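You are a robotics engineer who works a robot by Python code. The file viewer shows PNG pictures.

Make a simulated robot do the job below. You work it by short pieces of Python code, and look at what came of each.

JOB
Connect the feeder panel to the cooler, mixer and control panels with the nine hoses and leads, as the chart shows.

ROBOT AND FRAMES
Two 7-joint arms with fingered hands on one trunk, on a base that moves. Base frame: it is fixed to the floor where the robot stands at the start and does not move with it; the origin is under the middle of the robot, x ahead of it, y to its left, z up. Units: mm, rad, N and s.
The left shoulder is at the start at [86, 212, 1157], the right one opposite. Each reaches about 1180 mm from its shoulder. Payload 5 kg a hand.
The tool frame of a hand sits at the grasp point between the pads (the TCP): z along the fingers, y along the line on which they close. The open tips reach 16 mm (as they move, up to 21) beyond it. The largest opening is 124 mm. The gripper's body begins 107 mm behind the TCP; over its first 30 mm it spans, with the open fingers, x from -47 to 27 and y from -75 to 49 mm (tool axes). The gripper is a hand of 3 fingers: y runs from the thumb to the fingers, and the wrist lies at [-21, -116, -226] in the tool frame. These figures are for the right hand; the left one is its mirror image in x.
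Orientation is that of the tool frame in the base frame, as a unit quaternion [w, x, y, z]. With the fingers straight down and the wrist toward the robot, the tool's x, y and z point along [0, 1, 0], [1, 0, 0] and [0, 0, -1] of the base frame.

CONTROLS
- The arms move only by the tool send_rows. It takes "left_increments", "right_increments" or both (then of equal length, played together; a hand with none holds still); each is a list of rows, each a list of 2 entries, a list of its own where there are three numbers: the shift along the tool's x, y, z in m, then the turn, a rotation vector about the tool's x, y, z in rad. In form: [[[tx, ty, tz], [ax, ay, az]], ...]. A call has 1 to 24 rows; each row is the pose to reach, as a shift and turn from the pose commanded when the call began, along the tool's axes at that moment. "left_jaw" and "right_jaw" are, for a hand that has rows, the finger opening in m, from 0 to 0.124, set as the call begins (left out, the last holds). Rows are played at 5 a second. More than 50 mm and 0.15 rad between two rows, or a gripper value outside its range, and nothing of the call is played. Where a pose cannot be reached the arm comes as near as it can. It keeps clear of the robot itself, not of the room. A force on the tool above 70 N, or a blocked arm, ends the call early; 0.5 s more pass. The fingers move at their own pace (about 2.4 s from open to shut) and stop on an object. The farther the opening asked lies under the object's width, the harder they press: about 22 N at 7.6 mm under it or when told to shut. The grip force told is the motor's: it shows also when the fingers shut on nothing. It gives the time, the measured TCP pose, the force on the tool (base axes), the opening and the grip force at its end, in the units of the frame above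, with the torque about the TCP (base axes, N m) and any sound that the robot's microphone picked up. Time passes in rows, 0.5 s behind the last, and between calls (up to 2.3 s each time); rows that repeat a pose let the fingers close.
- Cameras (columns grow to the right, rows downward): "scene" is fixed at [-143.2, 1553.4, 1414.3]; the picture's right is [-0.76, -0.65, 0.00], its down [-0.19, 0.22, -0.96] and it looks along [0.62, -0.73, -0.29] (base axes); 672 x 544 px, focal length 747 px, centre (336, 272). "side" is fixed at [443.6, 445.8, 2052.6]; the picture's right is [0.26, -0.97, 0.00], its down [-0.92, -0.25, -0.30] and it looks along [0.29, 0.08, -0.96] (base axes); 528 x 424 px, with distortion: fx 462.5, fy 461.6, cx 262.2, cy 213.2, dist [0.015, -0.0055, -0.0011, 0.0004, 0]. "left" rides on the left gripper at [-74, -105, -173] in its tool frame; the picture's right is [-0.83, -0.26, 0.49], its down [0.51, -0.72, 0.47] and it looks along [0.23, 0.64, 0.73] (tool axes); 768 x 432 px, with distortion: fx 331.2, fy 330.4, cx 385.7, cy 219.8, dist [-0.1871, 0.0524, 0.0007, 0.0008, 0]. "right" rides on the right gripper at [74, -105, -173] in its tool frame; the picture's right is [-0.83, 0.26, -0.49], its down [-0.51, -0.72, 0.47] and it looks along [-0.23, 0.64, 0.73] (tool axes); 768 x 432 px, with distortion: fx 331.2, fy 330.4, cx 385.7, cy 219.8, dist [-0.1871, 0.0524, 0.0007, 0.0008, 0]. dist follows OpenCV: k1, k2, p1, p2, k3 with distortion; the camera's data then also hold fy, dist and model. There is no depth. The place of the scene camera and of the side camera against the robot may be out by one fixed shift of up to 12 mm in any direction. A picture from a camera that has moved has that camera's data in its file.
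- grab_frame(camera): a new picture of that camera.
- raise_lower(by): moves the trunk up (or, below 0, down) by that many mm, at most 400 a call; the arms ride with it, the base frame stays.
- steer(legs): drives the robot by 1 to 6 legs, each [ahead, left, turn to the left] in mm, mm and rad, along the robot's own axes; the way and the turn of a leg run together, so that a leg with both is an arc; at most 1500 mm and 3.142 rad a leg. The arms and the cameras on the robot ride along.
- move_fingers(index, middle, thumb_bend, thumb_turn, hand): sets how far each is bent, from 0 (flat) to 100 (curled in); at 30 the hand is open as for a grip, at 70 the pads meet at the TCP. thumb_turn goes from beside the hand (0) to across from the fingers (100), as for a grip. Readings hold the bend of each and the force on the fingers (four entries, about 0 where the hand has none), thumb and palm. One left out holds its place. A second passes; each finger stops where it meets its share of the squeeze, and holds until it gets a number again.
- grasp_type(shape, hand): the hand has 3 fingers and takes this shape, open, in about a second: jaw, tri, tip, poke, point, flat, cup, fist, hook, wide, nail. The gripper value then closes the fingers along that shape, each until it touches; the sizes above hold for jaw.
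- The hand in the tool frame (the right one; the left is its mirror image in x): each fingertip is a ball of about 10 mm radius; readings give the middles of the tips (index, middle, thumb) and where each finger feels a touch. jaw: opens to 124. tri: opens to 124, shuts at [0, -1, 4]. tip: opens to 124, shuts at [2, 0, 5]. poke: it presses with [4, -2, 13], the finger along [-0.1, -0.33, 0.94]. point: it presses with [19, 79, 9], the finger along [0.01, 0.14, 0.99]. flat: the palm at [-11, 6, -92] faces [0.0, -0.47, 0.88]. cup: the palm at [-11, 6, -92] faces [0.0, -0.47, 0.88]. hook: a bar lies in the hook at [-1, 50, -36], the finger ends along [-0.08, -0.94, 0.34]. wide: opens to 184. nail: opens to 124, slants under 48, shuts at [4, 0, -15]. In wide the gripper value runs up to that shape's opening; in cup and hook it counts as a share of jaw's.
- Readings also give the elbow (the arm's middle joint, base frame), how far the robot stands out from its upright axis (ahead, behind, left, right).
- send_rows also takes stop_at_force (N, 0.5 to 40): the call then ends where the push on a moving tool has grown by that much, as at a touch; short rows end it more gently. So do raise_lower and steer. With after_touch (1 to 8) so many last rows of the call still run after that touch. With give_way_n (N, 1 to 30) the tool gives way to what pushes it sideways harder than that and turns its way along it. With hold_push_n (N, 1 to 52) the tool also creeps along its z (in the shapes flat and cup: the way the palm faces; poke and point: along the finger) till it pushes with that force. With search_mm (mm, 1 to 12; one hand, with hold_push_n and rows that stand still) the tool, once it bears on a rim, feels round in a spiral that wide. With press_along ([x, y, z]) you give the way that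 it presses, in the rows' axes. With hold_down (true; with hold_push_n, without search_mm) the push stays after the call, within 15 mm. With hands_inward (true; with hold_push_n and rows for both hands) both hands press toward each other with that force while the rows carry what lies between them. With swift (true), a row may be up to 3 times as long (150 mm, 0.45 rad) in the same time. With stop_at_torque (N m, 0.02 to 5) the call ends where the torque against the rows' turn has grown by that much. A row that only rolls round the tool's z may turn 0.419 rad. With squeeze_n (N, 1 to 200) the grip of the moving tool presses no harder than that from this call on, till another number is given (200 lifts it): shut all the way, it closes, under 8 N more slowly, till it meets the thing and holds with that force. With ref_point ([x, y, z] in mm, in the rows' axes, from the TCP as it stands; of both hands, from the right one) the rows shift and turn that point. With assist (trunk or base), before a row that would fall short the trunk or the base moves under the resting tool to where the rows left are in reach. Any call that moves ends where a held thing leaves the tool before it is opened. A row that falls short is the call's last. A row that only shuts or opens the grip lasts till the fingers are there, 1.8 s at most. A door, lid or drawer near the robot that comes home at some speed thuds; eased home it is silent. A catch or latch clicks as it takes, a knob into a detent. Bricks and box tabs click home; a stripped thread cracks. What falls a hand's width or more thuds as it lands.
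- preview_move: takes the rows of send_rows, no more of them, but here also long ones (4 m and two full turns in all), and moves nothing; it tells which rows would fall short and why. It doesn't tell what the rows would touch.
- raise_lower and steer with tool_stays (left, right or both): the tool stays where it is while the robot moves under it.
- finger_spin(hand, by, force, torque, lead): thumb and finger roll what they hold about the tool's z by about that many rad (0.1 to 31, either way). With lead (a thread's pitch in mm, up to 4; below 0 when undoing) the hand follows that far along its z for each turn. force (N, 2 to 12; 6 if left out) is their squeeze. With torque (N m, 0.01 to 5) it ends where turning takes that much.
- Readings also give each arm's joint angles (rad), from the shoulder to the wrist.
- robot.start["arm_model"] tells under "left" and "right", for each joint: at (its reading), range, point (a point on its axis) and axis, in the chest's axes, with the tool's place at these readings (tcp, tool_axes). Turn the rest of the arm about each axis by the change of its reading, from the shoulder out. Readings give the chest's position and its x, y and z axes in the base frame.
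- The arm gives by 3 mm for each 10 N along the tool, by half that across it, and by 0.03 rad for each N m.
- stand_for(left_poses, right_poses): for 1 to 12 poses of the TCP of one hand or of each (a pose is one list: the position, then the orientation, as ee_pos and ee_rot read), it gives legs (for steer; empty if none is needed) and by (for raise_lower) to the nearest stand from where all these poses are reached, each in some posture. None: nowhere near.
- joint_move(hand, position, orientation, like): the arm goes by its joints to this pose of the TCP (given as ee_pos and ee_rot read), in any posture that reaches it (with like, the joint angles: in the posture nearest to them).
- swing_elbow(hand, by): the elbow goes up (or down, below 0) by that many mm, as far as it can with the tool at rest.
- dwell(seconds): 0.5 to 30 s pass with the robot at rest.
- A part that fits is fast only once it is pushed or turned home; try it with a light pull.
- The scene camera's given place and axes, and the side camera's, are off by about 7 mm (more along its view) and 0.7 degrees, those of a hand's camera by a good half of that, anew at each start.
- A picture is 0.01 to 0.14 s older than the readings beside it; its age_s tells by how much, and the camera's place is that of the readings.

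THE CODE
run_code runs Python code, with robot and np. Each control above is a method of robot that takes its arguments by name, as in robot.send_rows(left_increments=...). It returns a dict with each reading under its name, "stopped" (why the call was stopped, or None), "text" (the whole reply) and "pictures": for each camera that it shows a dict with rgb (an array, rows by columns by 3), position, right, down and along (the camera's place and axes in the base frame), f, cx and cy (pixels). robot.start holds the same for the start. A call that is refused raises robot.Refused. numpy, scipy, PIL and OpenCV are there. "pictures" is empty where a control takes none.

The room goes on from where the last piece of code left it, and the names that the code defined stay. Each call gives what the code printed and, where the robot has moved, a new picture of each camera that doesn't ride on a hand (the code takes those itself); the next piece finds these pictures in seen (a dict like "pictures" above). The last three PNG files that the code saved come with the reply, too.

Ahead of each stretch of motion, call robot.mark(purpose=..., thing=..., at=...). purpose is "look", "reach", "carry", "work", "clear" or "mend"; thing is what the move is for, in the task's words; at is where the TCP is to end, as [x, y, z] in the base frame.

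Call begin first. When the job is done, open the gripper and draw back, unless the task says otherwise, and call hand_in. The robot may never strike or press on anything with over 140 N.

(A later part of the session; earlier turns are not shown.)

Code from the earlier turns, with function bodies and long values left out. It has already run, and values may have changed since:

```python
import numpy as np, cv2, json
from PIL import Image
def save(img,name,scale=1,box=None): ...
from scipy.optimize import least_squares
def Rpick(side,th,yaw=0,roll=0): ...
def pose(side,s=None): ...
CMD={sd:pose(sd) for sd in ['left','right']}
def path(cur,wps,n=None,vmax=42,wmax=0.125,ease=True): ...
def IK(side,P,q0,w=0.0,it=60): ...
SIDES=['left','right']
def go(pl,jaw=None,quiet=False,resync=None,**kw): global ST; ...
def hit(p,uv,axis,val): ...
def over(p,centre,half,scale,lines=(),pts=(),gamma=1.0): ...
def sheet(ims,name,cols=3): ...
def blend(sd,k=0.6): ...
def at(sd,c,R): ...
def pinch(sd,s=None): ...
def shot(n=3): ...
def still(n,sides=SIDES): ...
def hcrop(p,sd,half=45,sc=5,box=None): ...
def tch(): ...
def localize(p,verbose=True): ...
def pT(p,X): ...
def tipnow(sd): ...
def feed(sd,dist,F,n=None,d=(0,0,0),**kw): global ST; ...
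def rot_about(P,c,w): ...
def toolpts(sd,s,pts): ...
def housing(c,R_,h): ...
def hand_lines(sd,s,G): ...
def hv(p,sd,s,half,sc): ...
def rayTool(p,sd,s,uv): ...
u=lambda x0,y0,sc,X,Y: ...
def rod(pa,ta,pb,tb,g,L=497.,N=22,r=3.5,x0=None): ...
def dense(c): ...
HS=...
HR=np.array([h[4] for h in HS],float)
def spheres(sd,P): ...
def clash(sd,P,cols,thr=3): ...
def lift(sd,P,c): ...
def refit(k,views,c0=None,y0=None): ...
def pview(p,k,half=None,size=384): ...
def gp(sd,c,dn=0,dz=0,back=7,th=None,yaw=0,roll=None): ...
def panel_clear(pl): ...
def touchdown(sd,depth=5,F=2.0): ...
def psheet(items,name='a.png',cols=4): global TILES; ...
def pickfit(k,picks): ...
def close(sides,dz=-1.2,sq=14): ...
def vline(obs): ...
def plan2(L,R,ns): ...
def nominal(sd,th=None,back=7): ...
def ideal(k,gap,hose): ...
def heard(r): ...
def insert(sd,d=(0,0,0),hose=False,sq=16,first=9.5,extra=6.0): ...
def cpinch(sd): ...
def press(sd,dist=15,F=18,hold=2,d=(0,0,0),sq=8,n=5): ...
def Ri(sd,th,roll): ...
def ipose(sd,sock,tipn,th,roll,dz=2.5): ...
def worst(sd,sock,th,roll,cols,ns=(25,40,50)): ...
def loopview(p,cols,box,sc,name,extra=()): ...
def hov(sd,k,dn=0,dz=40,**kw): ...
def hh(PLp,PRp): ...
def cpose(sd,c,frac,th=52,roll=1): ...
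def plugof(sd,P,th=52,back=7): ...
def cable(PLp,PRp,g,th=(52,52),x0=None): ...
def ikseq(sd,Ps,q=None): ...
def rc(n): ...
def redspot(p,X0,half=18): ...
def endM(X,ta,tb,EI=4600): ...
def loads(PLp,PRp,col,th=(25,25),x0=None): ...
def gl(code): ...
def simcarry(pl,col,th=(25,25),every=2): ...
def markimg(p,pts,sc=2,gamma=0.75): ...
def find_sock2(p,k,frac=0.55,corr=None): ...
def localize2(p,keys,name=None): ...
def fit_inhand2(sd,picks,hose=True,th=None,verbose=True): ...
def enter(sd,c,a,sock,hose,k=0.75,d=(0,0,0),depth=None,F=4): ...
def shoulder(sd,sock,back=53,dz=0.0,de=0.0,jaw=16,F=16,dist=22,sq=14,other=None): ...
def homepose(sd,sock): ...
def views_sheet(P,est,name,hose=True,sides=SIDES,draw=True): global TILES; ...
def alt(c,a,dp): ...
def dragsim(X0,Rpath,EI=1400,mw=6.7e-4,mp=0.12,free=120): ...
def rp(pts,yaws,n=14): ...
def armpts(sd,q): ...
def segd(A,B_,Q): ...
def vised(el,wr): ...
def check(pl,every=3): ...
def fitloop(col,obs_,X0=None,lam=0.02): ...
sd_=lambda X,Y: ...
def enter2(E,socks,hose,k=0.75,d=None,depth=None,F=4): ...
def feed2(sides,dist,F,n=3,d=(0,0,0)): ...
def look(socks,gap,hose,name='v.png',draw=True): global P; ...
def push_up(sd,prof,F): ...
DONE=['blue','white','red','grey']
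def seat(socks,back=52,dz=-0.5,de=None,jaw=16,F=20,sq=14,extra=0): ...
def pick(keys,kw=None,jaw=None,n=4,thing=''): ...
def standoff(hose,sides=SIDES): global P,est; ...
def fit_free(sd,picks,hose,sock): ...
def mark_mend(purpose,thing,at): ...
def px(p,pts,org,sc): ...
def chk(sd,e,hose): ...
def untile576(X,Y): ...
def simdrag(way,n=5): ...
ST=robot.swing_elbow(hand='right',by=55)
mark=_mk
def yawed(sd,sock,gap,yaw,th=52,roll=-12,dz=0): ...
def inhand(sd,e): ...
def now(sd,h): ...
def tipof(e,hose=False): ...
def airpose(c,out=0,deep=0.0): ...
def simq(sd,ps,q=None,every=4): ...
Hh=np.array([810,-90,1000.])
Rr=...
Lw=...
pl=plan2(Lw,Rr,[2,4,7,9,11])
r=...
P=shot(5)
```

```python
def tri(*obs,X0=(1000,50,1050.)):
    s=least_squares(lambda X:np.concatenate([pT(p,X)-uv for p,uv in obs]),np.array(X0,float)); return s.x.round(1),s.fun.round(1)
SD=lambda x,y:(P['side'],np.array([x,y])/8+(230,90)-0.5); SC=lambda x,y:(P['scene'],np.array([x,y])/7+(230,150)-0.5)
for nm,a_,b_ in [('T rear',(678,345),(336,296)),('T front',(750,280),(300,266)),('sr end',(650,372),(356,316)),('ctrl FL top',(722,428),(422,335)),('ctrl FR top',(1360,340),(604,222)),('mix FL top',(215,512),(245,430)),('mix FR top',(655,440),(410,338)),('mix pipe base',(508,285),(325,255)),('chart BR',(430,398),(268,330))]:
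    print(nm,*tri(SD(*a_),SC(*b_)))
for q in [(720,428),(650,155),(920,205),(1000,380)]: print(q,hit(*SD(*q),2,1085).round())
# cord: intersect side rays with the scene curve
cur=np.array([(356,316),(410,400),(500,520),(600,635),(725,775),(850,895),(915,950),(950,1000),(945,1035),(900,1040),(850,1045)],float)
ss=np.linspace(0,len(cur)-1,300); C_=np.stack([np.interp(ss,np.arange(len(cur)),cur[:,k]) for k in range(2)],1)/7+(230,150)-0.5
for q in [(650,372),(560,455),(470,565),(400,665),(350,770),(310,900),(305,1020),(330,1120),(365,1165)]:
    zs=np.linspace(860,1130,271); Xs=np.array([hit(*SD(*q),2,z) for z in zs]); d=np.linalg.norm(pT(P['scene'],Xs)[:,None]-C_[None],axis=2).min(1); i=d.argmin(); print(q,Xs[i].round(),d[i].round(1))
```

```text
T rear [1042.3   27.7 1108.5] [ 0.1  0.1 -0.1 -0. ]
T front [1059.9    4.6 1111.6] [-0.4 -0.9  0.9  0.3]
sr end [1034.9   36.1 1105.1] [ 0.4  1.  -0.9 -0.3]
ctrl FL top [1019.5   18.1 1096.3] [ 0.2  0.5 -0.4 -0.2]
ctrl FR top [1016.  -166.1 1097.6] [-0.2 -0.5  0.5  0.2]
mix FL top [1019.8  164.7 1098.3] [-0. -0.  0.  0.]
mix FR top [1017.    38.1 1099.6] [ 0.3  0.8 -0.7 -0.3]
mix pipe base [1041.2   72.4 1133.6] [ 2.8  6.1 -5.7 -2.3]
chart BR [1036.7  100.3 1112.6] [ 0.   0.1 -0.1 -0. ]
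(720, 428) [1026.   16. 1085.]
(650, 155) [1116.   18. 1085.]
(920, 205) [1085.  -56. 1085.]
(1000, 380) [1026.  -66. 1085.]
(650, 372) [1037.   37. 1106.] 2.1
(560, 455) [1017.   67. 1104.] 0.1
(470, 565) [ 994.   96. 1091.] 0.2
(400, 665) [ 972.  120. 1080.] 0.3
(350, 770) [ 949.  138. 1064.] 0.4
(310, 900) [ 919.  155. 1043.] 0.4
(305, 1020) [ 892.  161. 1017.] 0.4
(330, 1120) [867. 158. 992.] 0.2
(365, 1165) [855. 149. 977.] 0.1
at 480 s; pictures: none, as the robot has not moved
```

```python
pm_=hit(*SD(508,280),2,1108); pc_=hit(*SD(925,200),2,1108); print(pm_,pc_, hit(*SD(455,280),2,1108),hit(*SD(560,280),2,1108),hit(*SD(470,100),2,1150),hit(*SD(550,100),2,1150))
Tc=np.array([1051,16,1109.]); Ty=np.radians(-52.7)
def tpose(c,yaw,th=52,roll=2,dz=0,back=7,dn=0):
    R_=Rpick('right',np.radians(th),yaw+np.pi/2,np.radians(roll)); a=np.array([np.cos(yaw),np.sin(yaw),0]); lat=np.array([-a[1],a[0],0])
    return at('right',np.array(c)-a*back+lat*dn+[0,0,dz],R_)
def obst(p_):
    S=spheres('right',p_); o={}
    for nm,pp in (('pipeM',pm_),('pipeC',pc_)):
        d=np.linalg.norm(S[:,:2]-pp[:2],axis=1)-HR-np.where(S[:,2]-HR<1114,17,13); i=d.argmin(); o[nm]=(round(d[i]),HS[i][0])
    dd=np.stack([np.maximum(np.abs(S[:,0]-1039)-3,0),np.maximum(100-S[:,1],0),np.maximum(1112-S[:,2],0)],1); d=np.linalg.norm(dd,axis=1)-HR; i=d.argmin(); o['chart']=(round(d[i]),HS[i][0])
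    sel=S[:,0]>1016-HR; d=(S[:,2]-HR-1098)[sel]; o['top']=round(d.min(),1)
    return o
for dy in (0,8,15):
  for th in (52,44):
    for roll in (2,8): print(dy,th,roll,obst(tpose(Tc,Ty+np.radians(dy),th,roll)),obst(tpose(Tc,Ty+np.radians(dy),th,roll,dz=35))['chart'])
```

```text
[1071.351   70.96  1108.   ] [1075.128  -51.291 1108.   ] [1074.013   85.786 1108.   ] [1068.738   56.417 1108.   ] [1106.065   77.48  1150.   ] [1102.159   55.764 1150.   ]
0 52 2 {'pipeM': (-18, 'iPIP'), 'pipeC': (48, 'ttip'), 'chart': (-8, 'iMCP'), 'top': np.float64(1.9)} (-8, 'iMCP')
0 52 8 {'pipeM': (-21, 'iPIP'), 'pipeC': (48, 'ttip'), 'chart': (-5, 'iMCP'), 'top': np.float64(-1.1)} (-5, 'iMCP')
0 44 2 {'pipeM': (-19, 'iPIP'), 'pipeC': (48, 'ttip'), 'chart': (-9, 'iMCP'), 'top': np.float64(1.9)} (-9, 'iMCP')
0 44 8 {'pipeM': (-21, 'iPIP'), 'pipeC': (48, 'ttip'), 'chart': (-4, 'iMCP'), 'top': np.float64(-0.9)} (-4, 'iMCP')
8 52 2 {'pipeM': (-16, 'iPIP'), 'pipeC': (45, 'ttip'), 'chart': (0, 'iprox'), 'top': np.float64(1.9)} (0, 'iprox')
8 52 8 {'pipeM': (-16, 'iPIP'), 'pipeC': (45, 'ttip'), 'chart': (2, 'iprox'), 'top': np.float64(-1.1)} (2, 'iprox')
8 44 2 {'pipeM': (-18, 'iPIP'), 'pipeC': (45, 'tIP'), 'chart': (1, 'iMCP'), 'top': np.float64(1.9)} (1, 'iMCP')
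8 44 8 {'pipeM': (-19, 'iPIP'), 'pipeC': (45, 'tIP'), 'chart': (6, 'iprox'), 'top': np.float64(-0.9)} (6, 'iprox')
15 52 2 {'pipeM': (-11, 'iDIP'), 'pipeC': (40, 'tIP'), 'chart': (1, 'iprox'), 'top': np.float64(1.9)} (1, 'iprox')
15 52 8 {'pipeM': (-10, 'iDIP'), 'pipeC': (40, 'tIP'), 'chart': (4, 'iprox'), 'top': np.float64(-1.1)} (4, 'iprox')
15 44 2 {'pipeM': (-12, 'iPIP'), 'pipeC': (40, 'tIP'), 'chart': (4, 'iprox'), 'top': np.float64(1.9)} (4, 'iprox')
15 44 8 {'pipeM': (-12, 'iPIP'), 'pipeC': (40, 'tIP'), 'chart': (7, 'iprox'), 'top': np.float64(-0.9)} (7, 'iprox')
at 480 s; pictures: none, as the robot has not moved
```

```python
print([(h[0],np.round(h[1]).tolist()) for h in HS[:16]])
Cp=np.array([895,160.5,1020.]); ctan=np.array([0.72,-0.07,0.69])
def hookpose(out):
    R_=cpose('left',[0,0,0],1.07,50,0)[1]; return at('left',Cp-R_[:,2]*out,R_)
Lh=[cpose('left',[880,70,1380],0.75,88,0),cpose('left',[845,145,1180],0.98,62,0),hookpose(38)]
Hh=np.array([775,-45,1040.])
Rr=[cpose('right',[785,-185,1022],-0.05,15,0),cpose('right',[755,-170,1035],-0.28,-15,0),airpose(Hh,out=130)]
pl=plan2(Lh,Rr,[5,8,8]); panel_clear(pl); print(check(pl))
panel_clear({'left':[hookpose(o) for o in (20,0,-12)]}); print([clash('left',hookpose(-12),DONE,thr=30)])
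simq('right',pl['right']); simq('left',pl['left']+[hookpose(-12)])
```

```text
[('itip', 5), ('iDIP', 5), ('iPIP', 7), ('iprox', 13), ('iMCP', 18), ('mtip', -13), ('mDIP', -14), ('mPIP', -15), ('mprox', -16), ('mMCP', -16), ('ttip', 3), ('tIP', 0.0), ('tprox', -1), ('tMCP', -2), ('tmeta', 5), ('tbase', 12)]
left max step 30.7 0.083
right max step 10.4 0.089
{'left': {'panel': 64.8, 'table': 184.7, 'post': 440}, 'right': {'panel': 151.5, 'table': 162.2, 'post': 830}}
rows 21 hand-hand 138 vise 251 {'left': ('elbow lowest', [530.0, 688.0, 1290.0], [1.5, 0.55, -1.71, 1.7, 0.75, -0.43, -0.37]), 'right': ('elbow lowest', [188.0, -444.0, 1361.0], [1.57, 1.52, -1.91, 2.22, 0.33, -0.75, 2.27])} 
True
{'left': {'panel': 96.7, 'table': 152.5, 'post': 429}}
[{'yellow': (-27, 'tIP', 87), 'green': (-18, 'iDIP', 112)}]
   0 [ 1.79  1.16 -2.03  1.9   0.66 -1.03  0.95] 0.0 [ 353. -391. 1386.]
   4 [ 1.78  1.19 -2.    1.9   0.75 -1.04  1.05] 0.0 [ 341. -397. 1383.]
   8 [ 1.75  1.27 -1.96  1.94  0.79 -0.95  1.26] 0.0 [ 307. -413. 1376.]
   12 [ 1.7   1.35 -1.92  1.99  0.79 -0.85  1.53] 0.0 [ 268. -427. 1370.]
   16 [ 1.64  1.44 -1.9   2.09  0.64 -0.77  1.86] 0.0 [ 227. -437. 1364.]
   20 [ 1.57  1.52 -1.91  2.22  0.33 -0.75  2.27] 0.0 [ 188. -444. 1361.]
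   0 [ 1.73  0.05 -1.49  1.52 -0.05 -1.33 -0.14] 0.0 [ 600.  450. 1403.]
   4 [ 1.65  0.23 -1.46  1.78  0.05 -1.29 -0.1 ] 0.0 [ 593.  533. 1365.]
   8 [ 1.55  0.42 -1.45  1.92  0.22 -1.06 -0.09] 0.0 [ 566.  621. 1320.]
   12 [ 1.49  0.54 -1.5   1.92  0.42 -0.78 -0.16] 0.0 [ 537.  677. 1296.]
   16 [ 1.48  0.57 -1.59  1.83  0.59 -0.58 -0.26] 0.0 [ 529.  689. 1290.]
   20 [ 1.5   0.55 -1.71  1.7   0.75 -0.43 -0.37] 0.0 [ 537.  678. 1295.]
at 480 s; pictures: none, as the robot has not moved
```

```python
assert check(pl)
mark('mend','purple lead cord',Lh[-1][0])
r=go(pl,jaw={'left':32,'right':24})
P=shot(3)
for c_ in P: localize(P[c_],False)
cordpts=np.array([[1037,37,1106],[1017,67,1104],[994,96,1091],[972,120,1080],[949,138,1064],[919,155,1043],[892,161,1017],[867,158,992],[855,149,977.]])
loopview(P['left'],[],(0,0,768,432),2,'a.png',[cordpts]); loopview(P['side'],[],(180,100,420,320),5,'b.png',[cordpts,[pinch('left')]])
```

```text
rows 21 hand-hand 138 vise 251 {'left': ('elbow lowest', [530.0, 688.0, 1290.0], [1.5, 0.55, -1.71, 1.7, 0.75, -0.43, -0.37]), 'right': ('elbow lowest', [188.0, -444.0, 1361.0], [1.57, 1.52, -1.91, 2.22, 0.33, -0.75, 2.27])} 
t 485.2 stopped: None
  > left joints allow a turn about the tool's z of: [3.665, -4.363]
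  > right joints allow a turn about the tool's z of: [1.571, -0.698]
  > stops so far: 2
left p [ 876.6  160.  1038.4] err [-3.4 -0.7  0.4] [0.005 0.006 0.001] F [-0.1  0.2  0. ] M [ 0.02 -0.03 -0.01] gap 32.3 grip 0.0
    tips [[-3.7, 26.0, -14.4], [12.5, -3.0, -57.0], [-3.2, -26.3, -17.3]] ff [0.0, 0.0, 0.0, 0.0, 0.0, 0.0] elbow [ 535.  676. 1297.] q [ 1.51  0.55 -1.7   1.71  0.76 -0.44 -0.38]
right p [ 694.8 -139.1 1031.1] err [-0.7  1.2 -1.5] [0.004 0.011 0.001] F [-0.3 -0.1  0. ] M [-0.    0.01  0.01] gap 22.8 grip 0.1
    tips [[4.6, 21.6, -14.7], [-12.5, -4.0, -55.6], [3.6, -23.0, -16.8]] ff [0.0, 0.0, 0.0, 0.0, 0.0, 0.0] elbow [ 187. -448. 1362.] q [ 1.54  1.52 -1.87  2.22  0.35 -0.75  2.26]
at 485 s; pictures: scene, side, a.png, b.png
```

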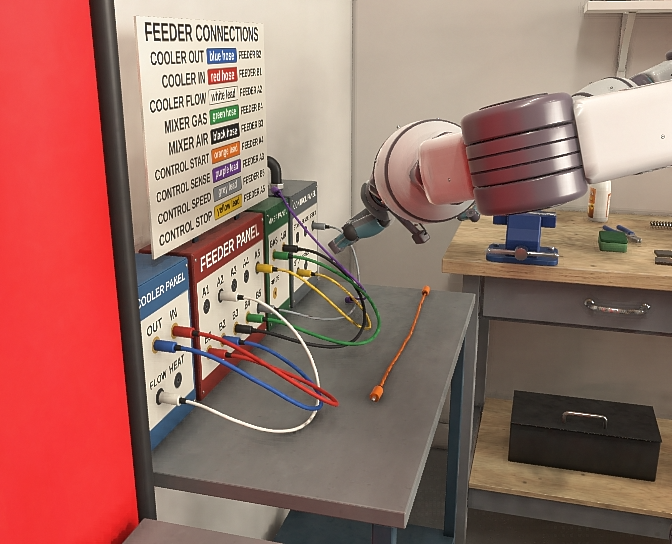

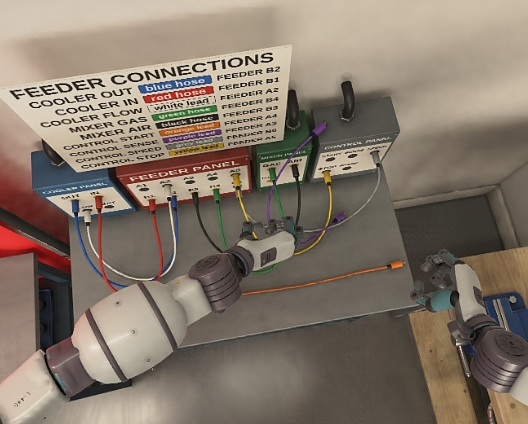

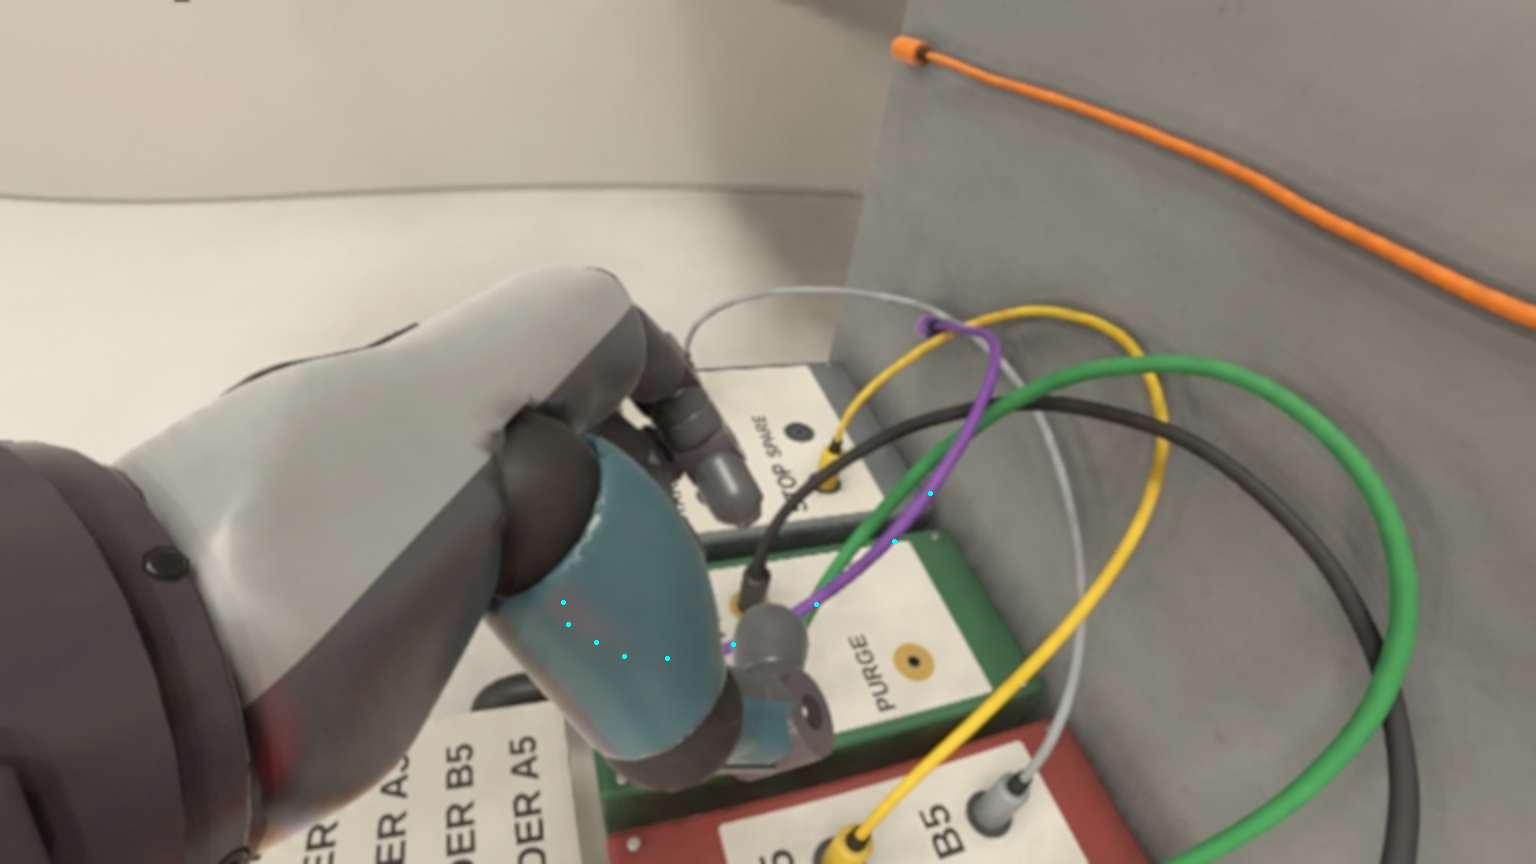

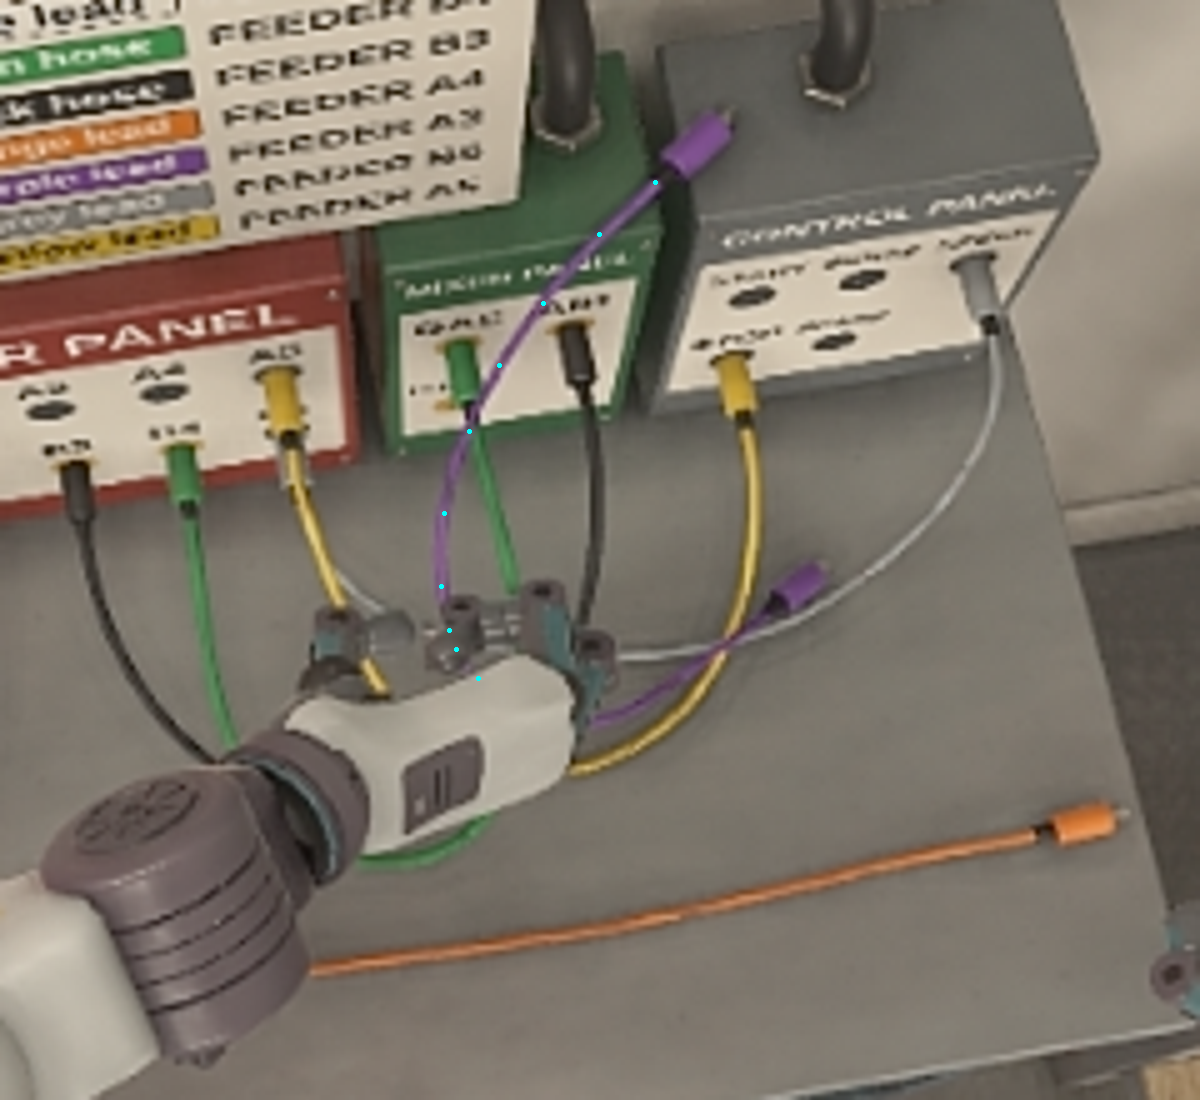

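```python
blend('left',0.4)
pl={'left':path(CMD['left'],[hookpose(-14)],4)}
r=go(pl,quiet=True); print(r['stopped'])
r=go(still(5,['left']),jaw=0,squeeze_n=14); tch()
P=shot(2)
sheet([hcrop(P['left'],'left',90,4),over(P['scene'],Cp,36,10,[],gamma=0.8)],'a.png',2)
```

```text
None
t 489.8 stopped: None
  > left joints allow a turn about the tool's z of: [0.175, -4.189]
  > stops so far: 2
left p [ 916.5  156.  1004.7] err [-3.1 -0.2  0.1] [-0.001  0.006  0.001] F [-0.6 -0.3 -0.1] M [-0.06 -0.01  0.02] gap 0.0 grip 14.0
    tips [[-6.9, 4.9, -14.5], [11.3, -4.2, -66.3], [-1.2, -9.7, -17.3]] ff [0.1, 0.0, 0.1, 0.0, 0.1, 0.1] elbow [ 547.  650. 1291.] q [ 1.5   0.48 -1.76  1.56  0.83 -0.33 -0.44]
touch None None
at 492 s; pictures: scene, side, a.png
```

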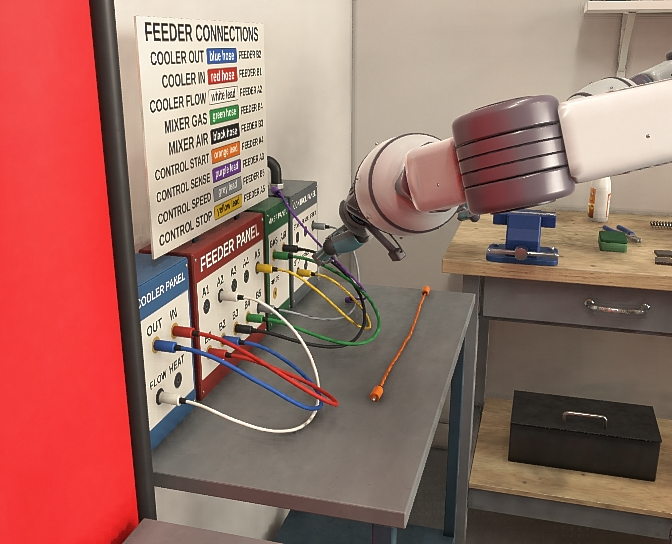

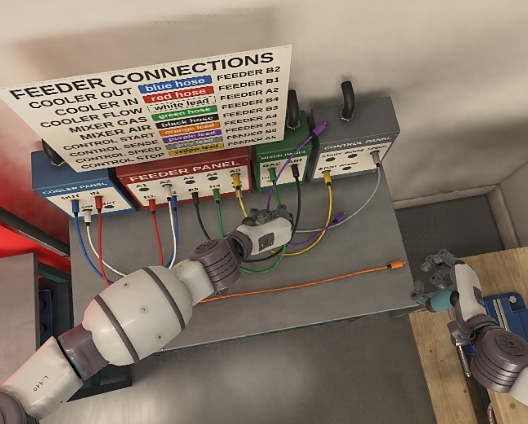

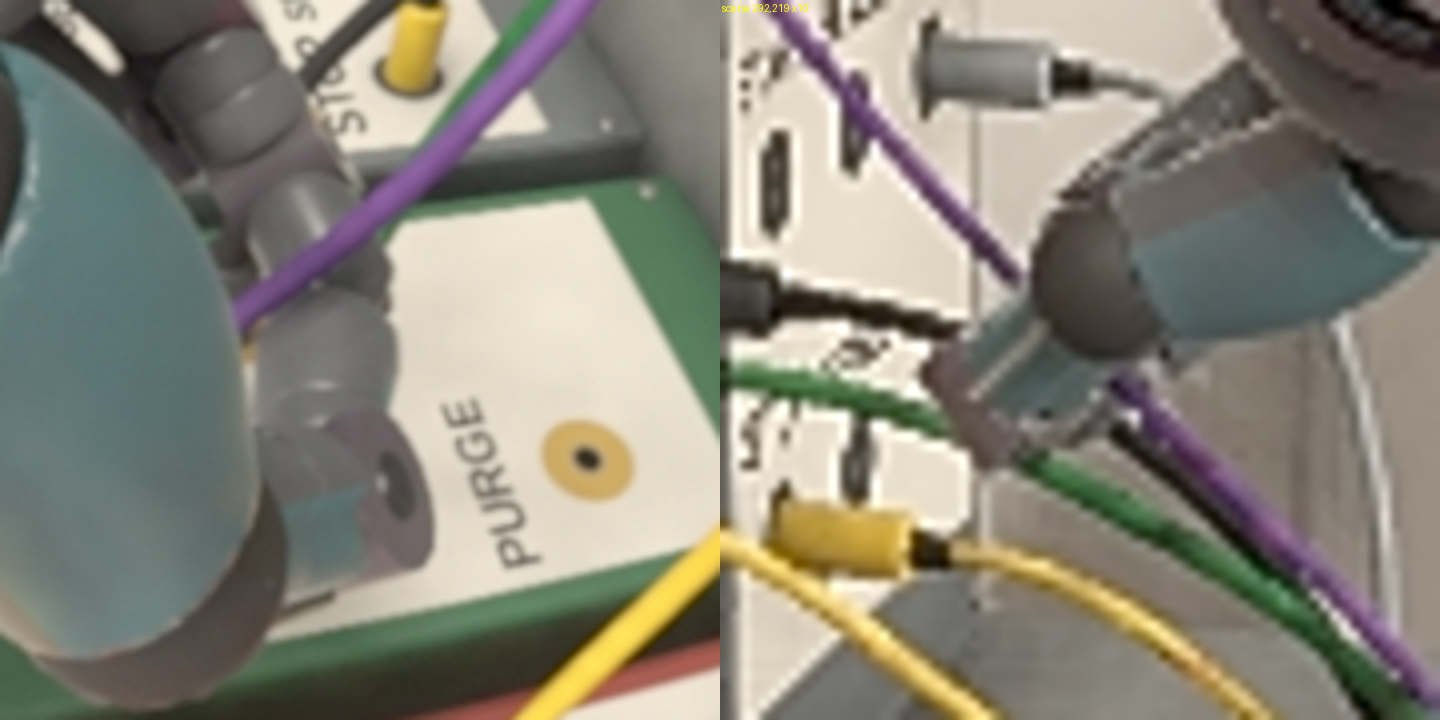

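```python
blend('left',0.3)
Lw=[cpose('left',[900,150,1050],1.07,48,0),cpose('left',[892,105,1110],1.05,45,0),cpose('left',[885,62,1190],0.95,42,0),cpose('left',[872,52,1250],0.8,42,0)]
pl=plan2(Lw,None,[3,5,6,5]); panel_clear(pl); assert check(pl)
mark('mend','purple lead lifted by its middle',Lw[-1][0])
r=go(pl); tch()
P=shot(1)
Image.fromarray(np.vstack([P['left']['rgb'],P['right']['rgb']]).astype(np.uint8)).resize((1152,1296)).save('c.png'); save(P['scene']['rgb'],'b.png',4,(220,60,500,380))
```

```text
left max step 15.8 0.055
{'left': {'panel': 97.6, 'table': 164.6, 'post': 431}}
rows 19 hand-hand 220 vise 1000000000.0 {'left': ('elbow lowest', [550.0, 649.0, 1303.0], [1.82, 0.26, -1.64, 1.62, 0.9, -0.95, 0.11])} 
t 496.6 stopped: None
  > left joints allow a turn about the tool's z of: [2.967, -1.92]
  > stops so far: 2
left p [ 882.3   54.9 1241.9] err [-2.7  0.2  0.2] [-0.003  0.002  0.003] F [-0.3 -0.4 -1. ] M [ 0.05 -0.01  0.04] gap 0.0 grip 14.5
    tips [[-6.9, 4.9, -14.5], [12.4, -2.9, -71.7], [-1.6, -9.4, -17.0]] ff [0.0, 0.1, 0.0, 0.0, 0.0, 0.0] elbow [ 586.  548. 1437.] q [ 1.83  0.26 -1.64  1.62  0.9  -0.95  0.12]
touch None None
at 498 s; pictures: scene, side, c.png, b.png
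```

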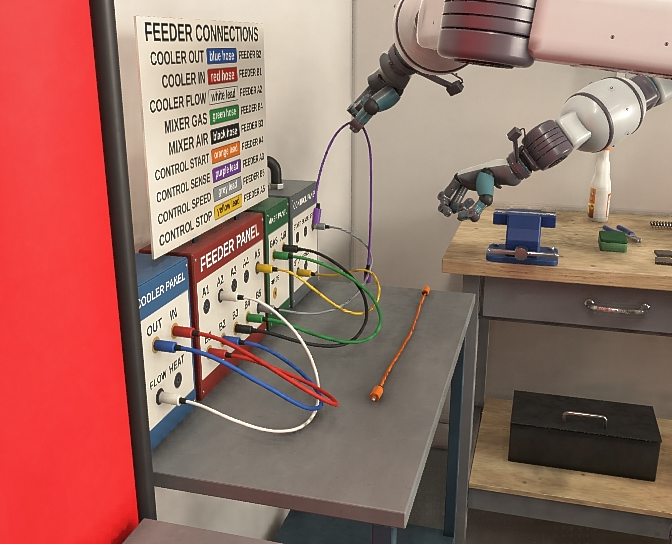

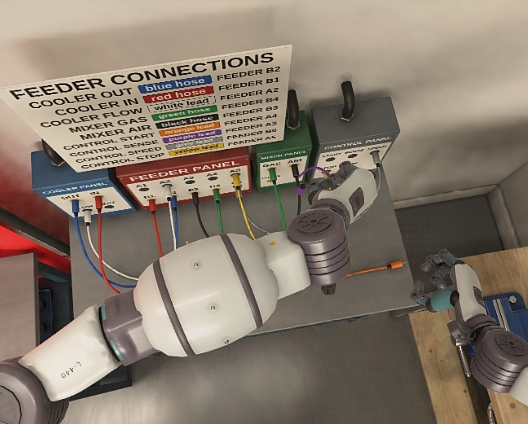

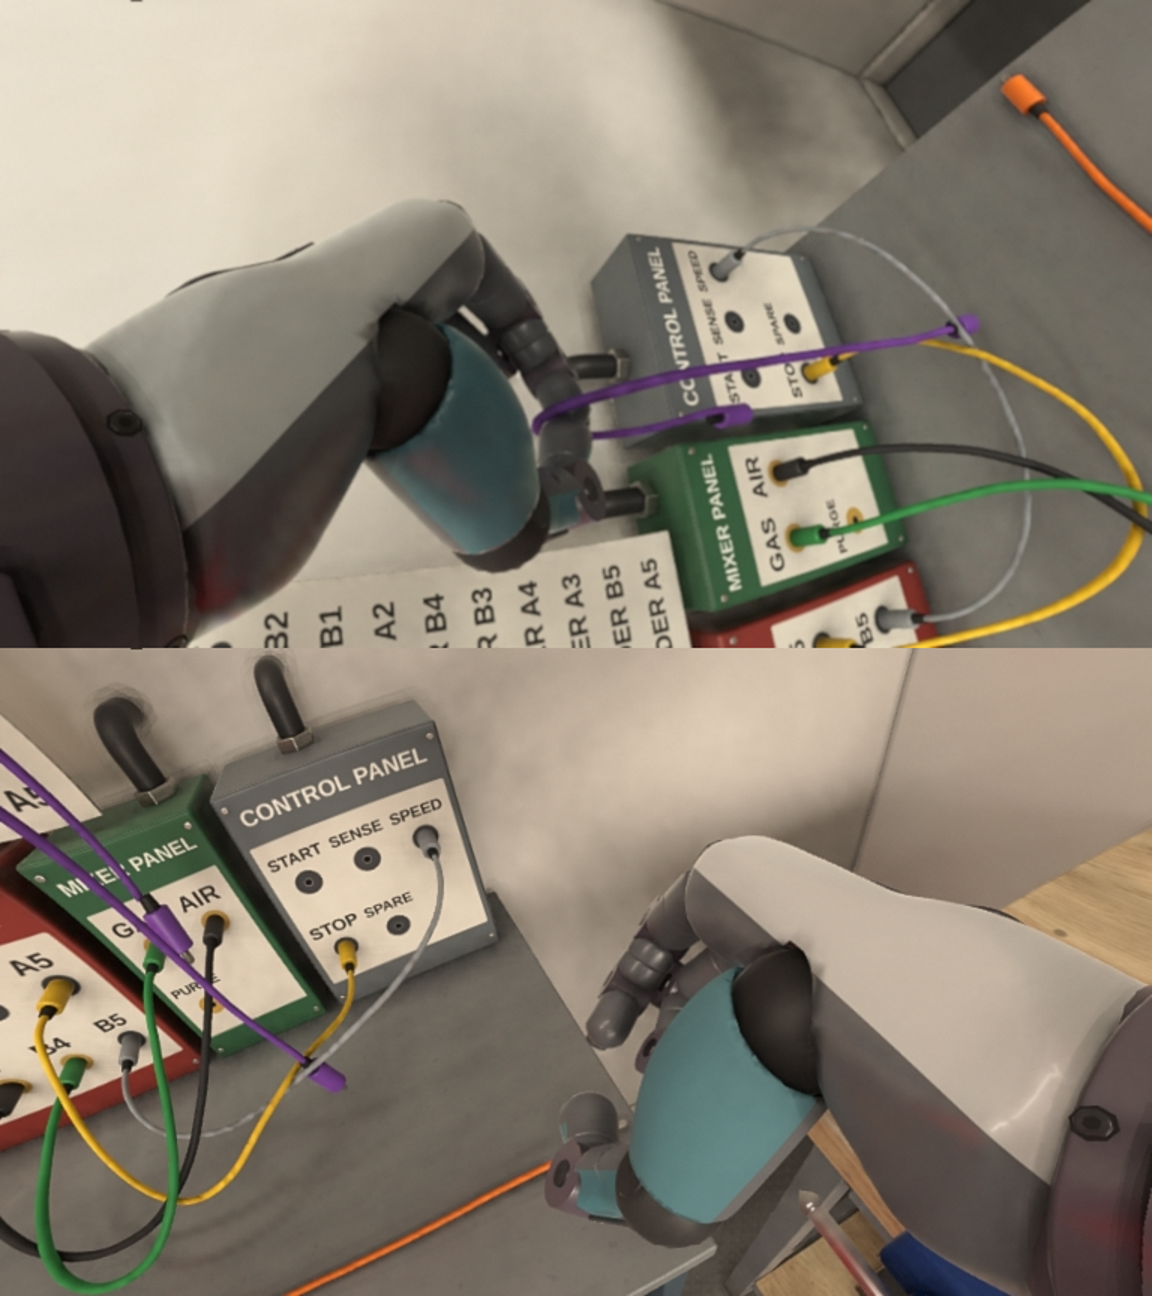

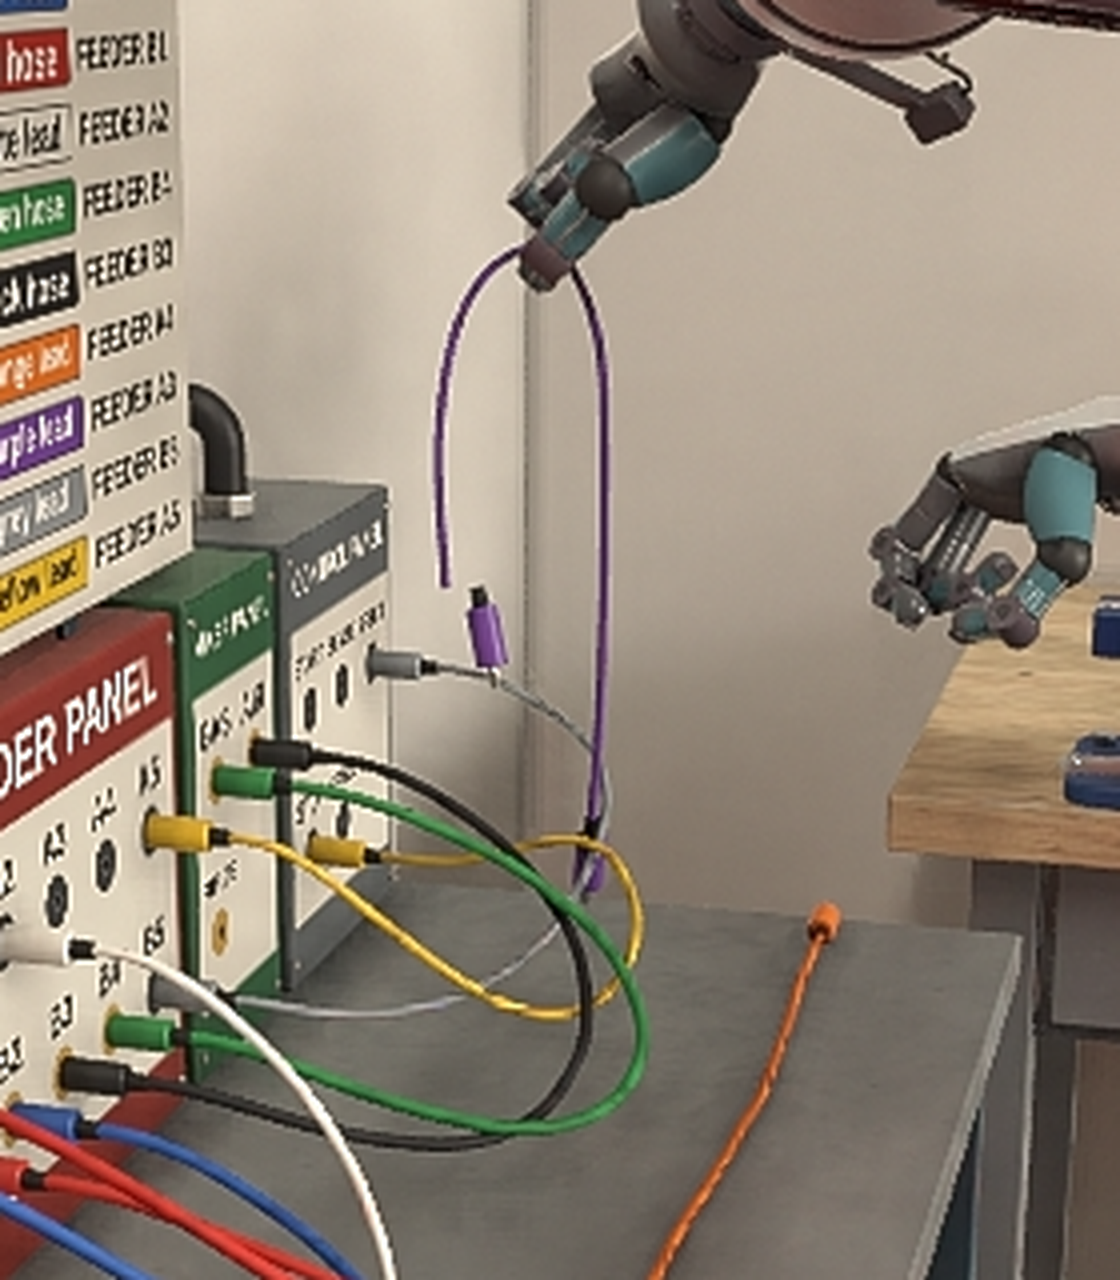

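```python
P=shot(4)
for c_ in P: localize(P[c_],False)
X=np.array([870,-10,915.])
ims=[over(P['scene'],X,40,9,[],gamma=0.8),over(P['right'],X,60,6,[],gamma=0.8),over(P['left'],X,60,6,[],gamma=0.8)]
sheet(ims,'v.png',3); save(P['scene']['rgb'],'b.png',4,(220,60,500,380))
for nm in ('scene','right','left'): print(nm,pT(P[nm],X).round())
```

```text
scene [361. 281.]
right [240. 275.]
left [628. 209.]
at 504 s; pictures: b.png
```

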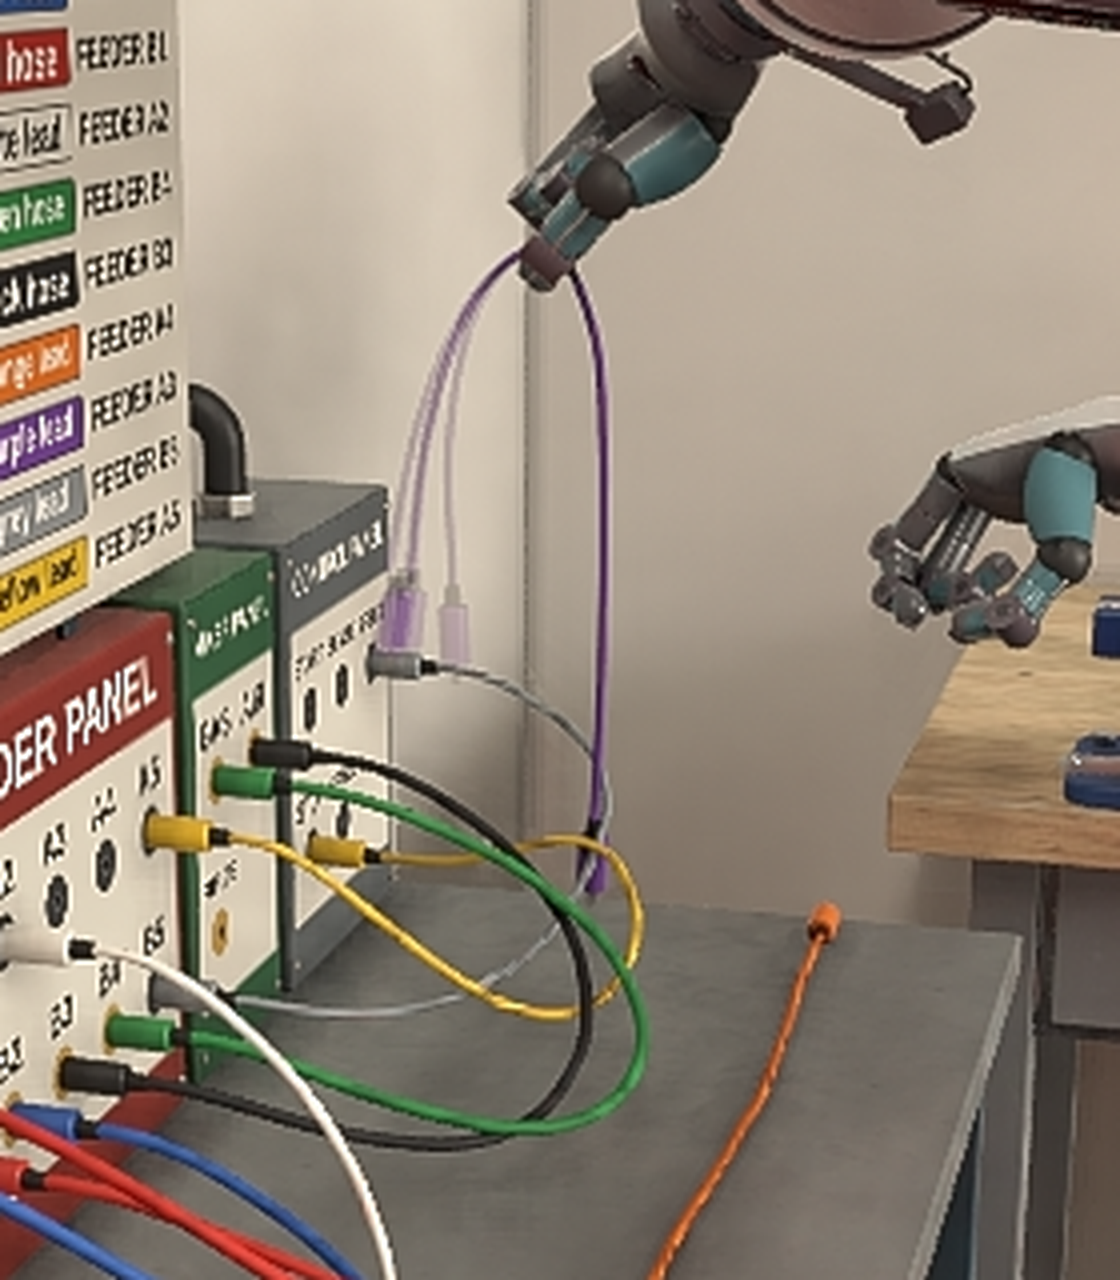

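```python
ims=[over(P['scene'],X,30,10,[],gamma=0.8),over(P['right'],X+[-10,10,0],50,6,[],gamma=0.8),over(P['left'],X,50,6,[],gamma=0.8)]
sheet(ims,'a.png',3)
```

```text
at 504 s; pictures: a.png
```

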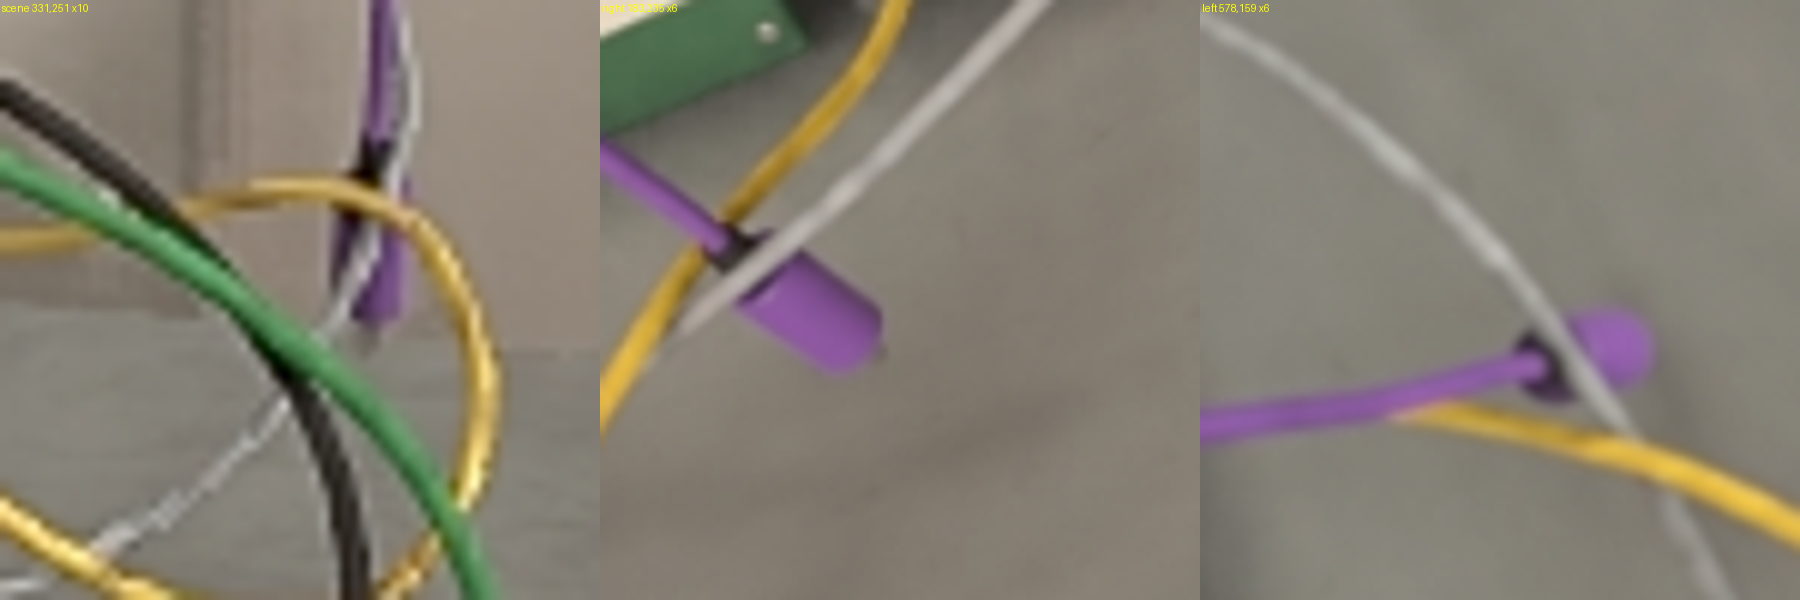

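```python
print(tri((P['scene'],np.array([368,277.2])-0.5),(P['left'],np.array([578+(1600-1200)/6,159+355/6])-0.5),X0=(860,-10,910.)))
blend('left',0.3)
Lw=[cpose('left',[885,38,1222],0.68,42,0),cpose('left',[925,0,1212],0.45,42,0),cpose('left',[955,-20,1218],0.27,42,0)]
pl=plan2(Lw,None,[4,5,6]); panel_clear(pl); assert check(pl)
mark('mend','purple lead unhooked from the grey lead',Lw[-1][0])
r=go(pl); tch()
P=shot(1)
Image.fromarray(np.vstack([P['left']['rgb'],P['right']['rgb']]).astype(np.uint8)).resize((1152,1296)).save('c.png'); save(P['scene']['rgb'],'b.png',4,(220,60,500,380))
```

```text
(array([849.5,  12.1, 933.5]), array([ 0.5,  0.2, -0.2,  0.1]))
left max step 12.0 0.08
{'left': {'panel': 6.9, 'table': 352.2, 'post': 611}}
rows 15 hand-hand 137 vise 1000000000.0 {'left': ('elbow lowest', [571.0, 294.0, 1409.0], [1.77, -0.27, -1.69, 0.85, 0.78, -1.41, 0.53])} 
t 507.6 stopped: None
  > left joints allow a turn about the tool's z of: [0.873, -0.524]
  > stops so far: 2
left p [ 960.2   -9.7 1209.6] err [-1.6 -1.1 -0.1] [0.    0.001 0.003] F [ 0.3 -1.1 -0.7] M [ 0.03 -0.01  0.02] gap 0.0 grip 14.0
    tips [[-6.7, 3.8, -15.4], [12.4, -2.9, -71.7], [-1.6, -9.4, -17.0]] ff [0.0, 0.0, 0.1, 0.1, 0.0, 0.0] elbow [ 572.  296. 1401.] q [ 1.74 -0.27 -1.63  0.85  0.72 -1.44  0.51]
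touch None None
at 509 s; pictures: scene, side, c.png, b.png
```

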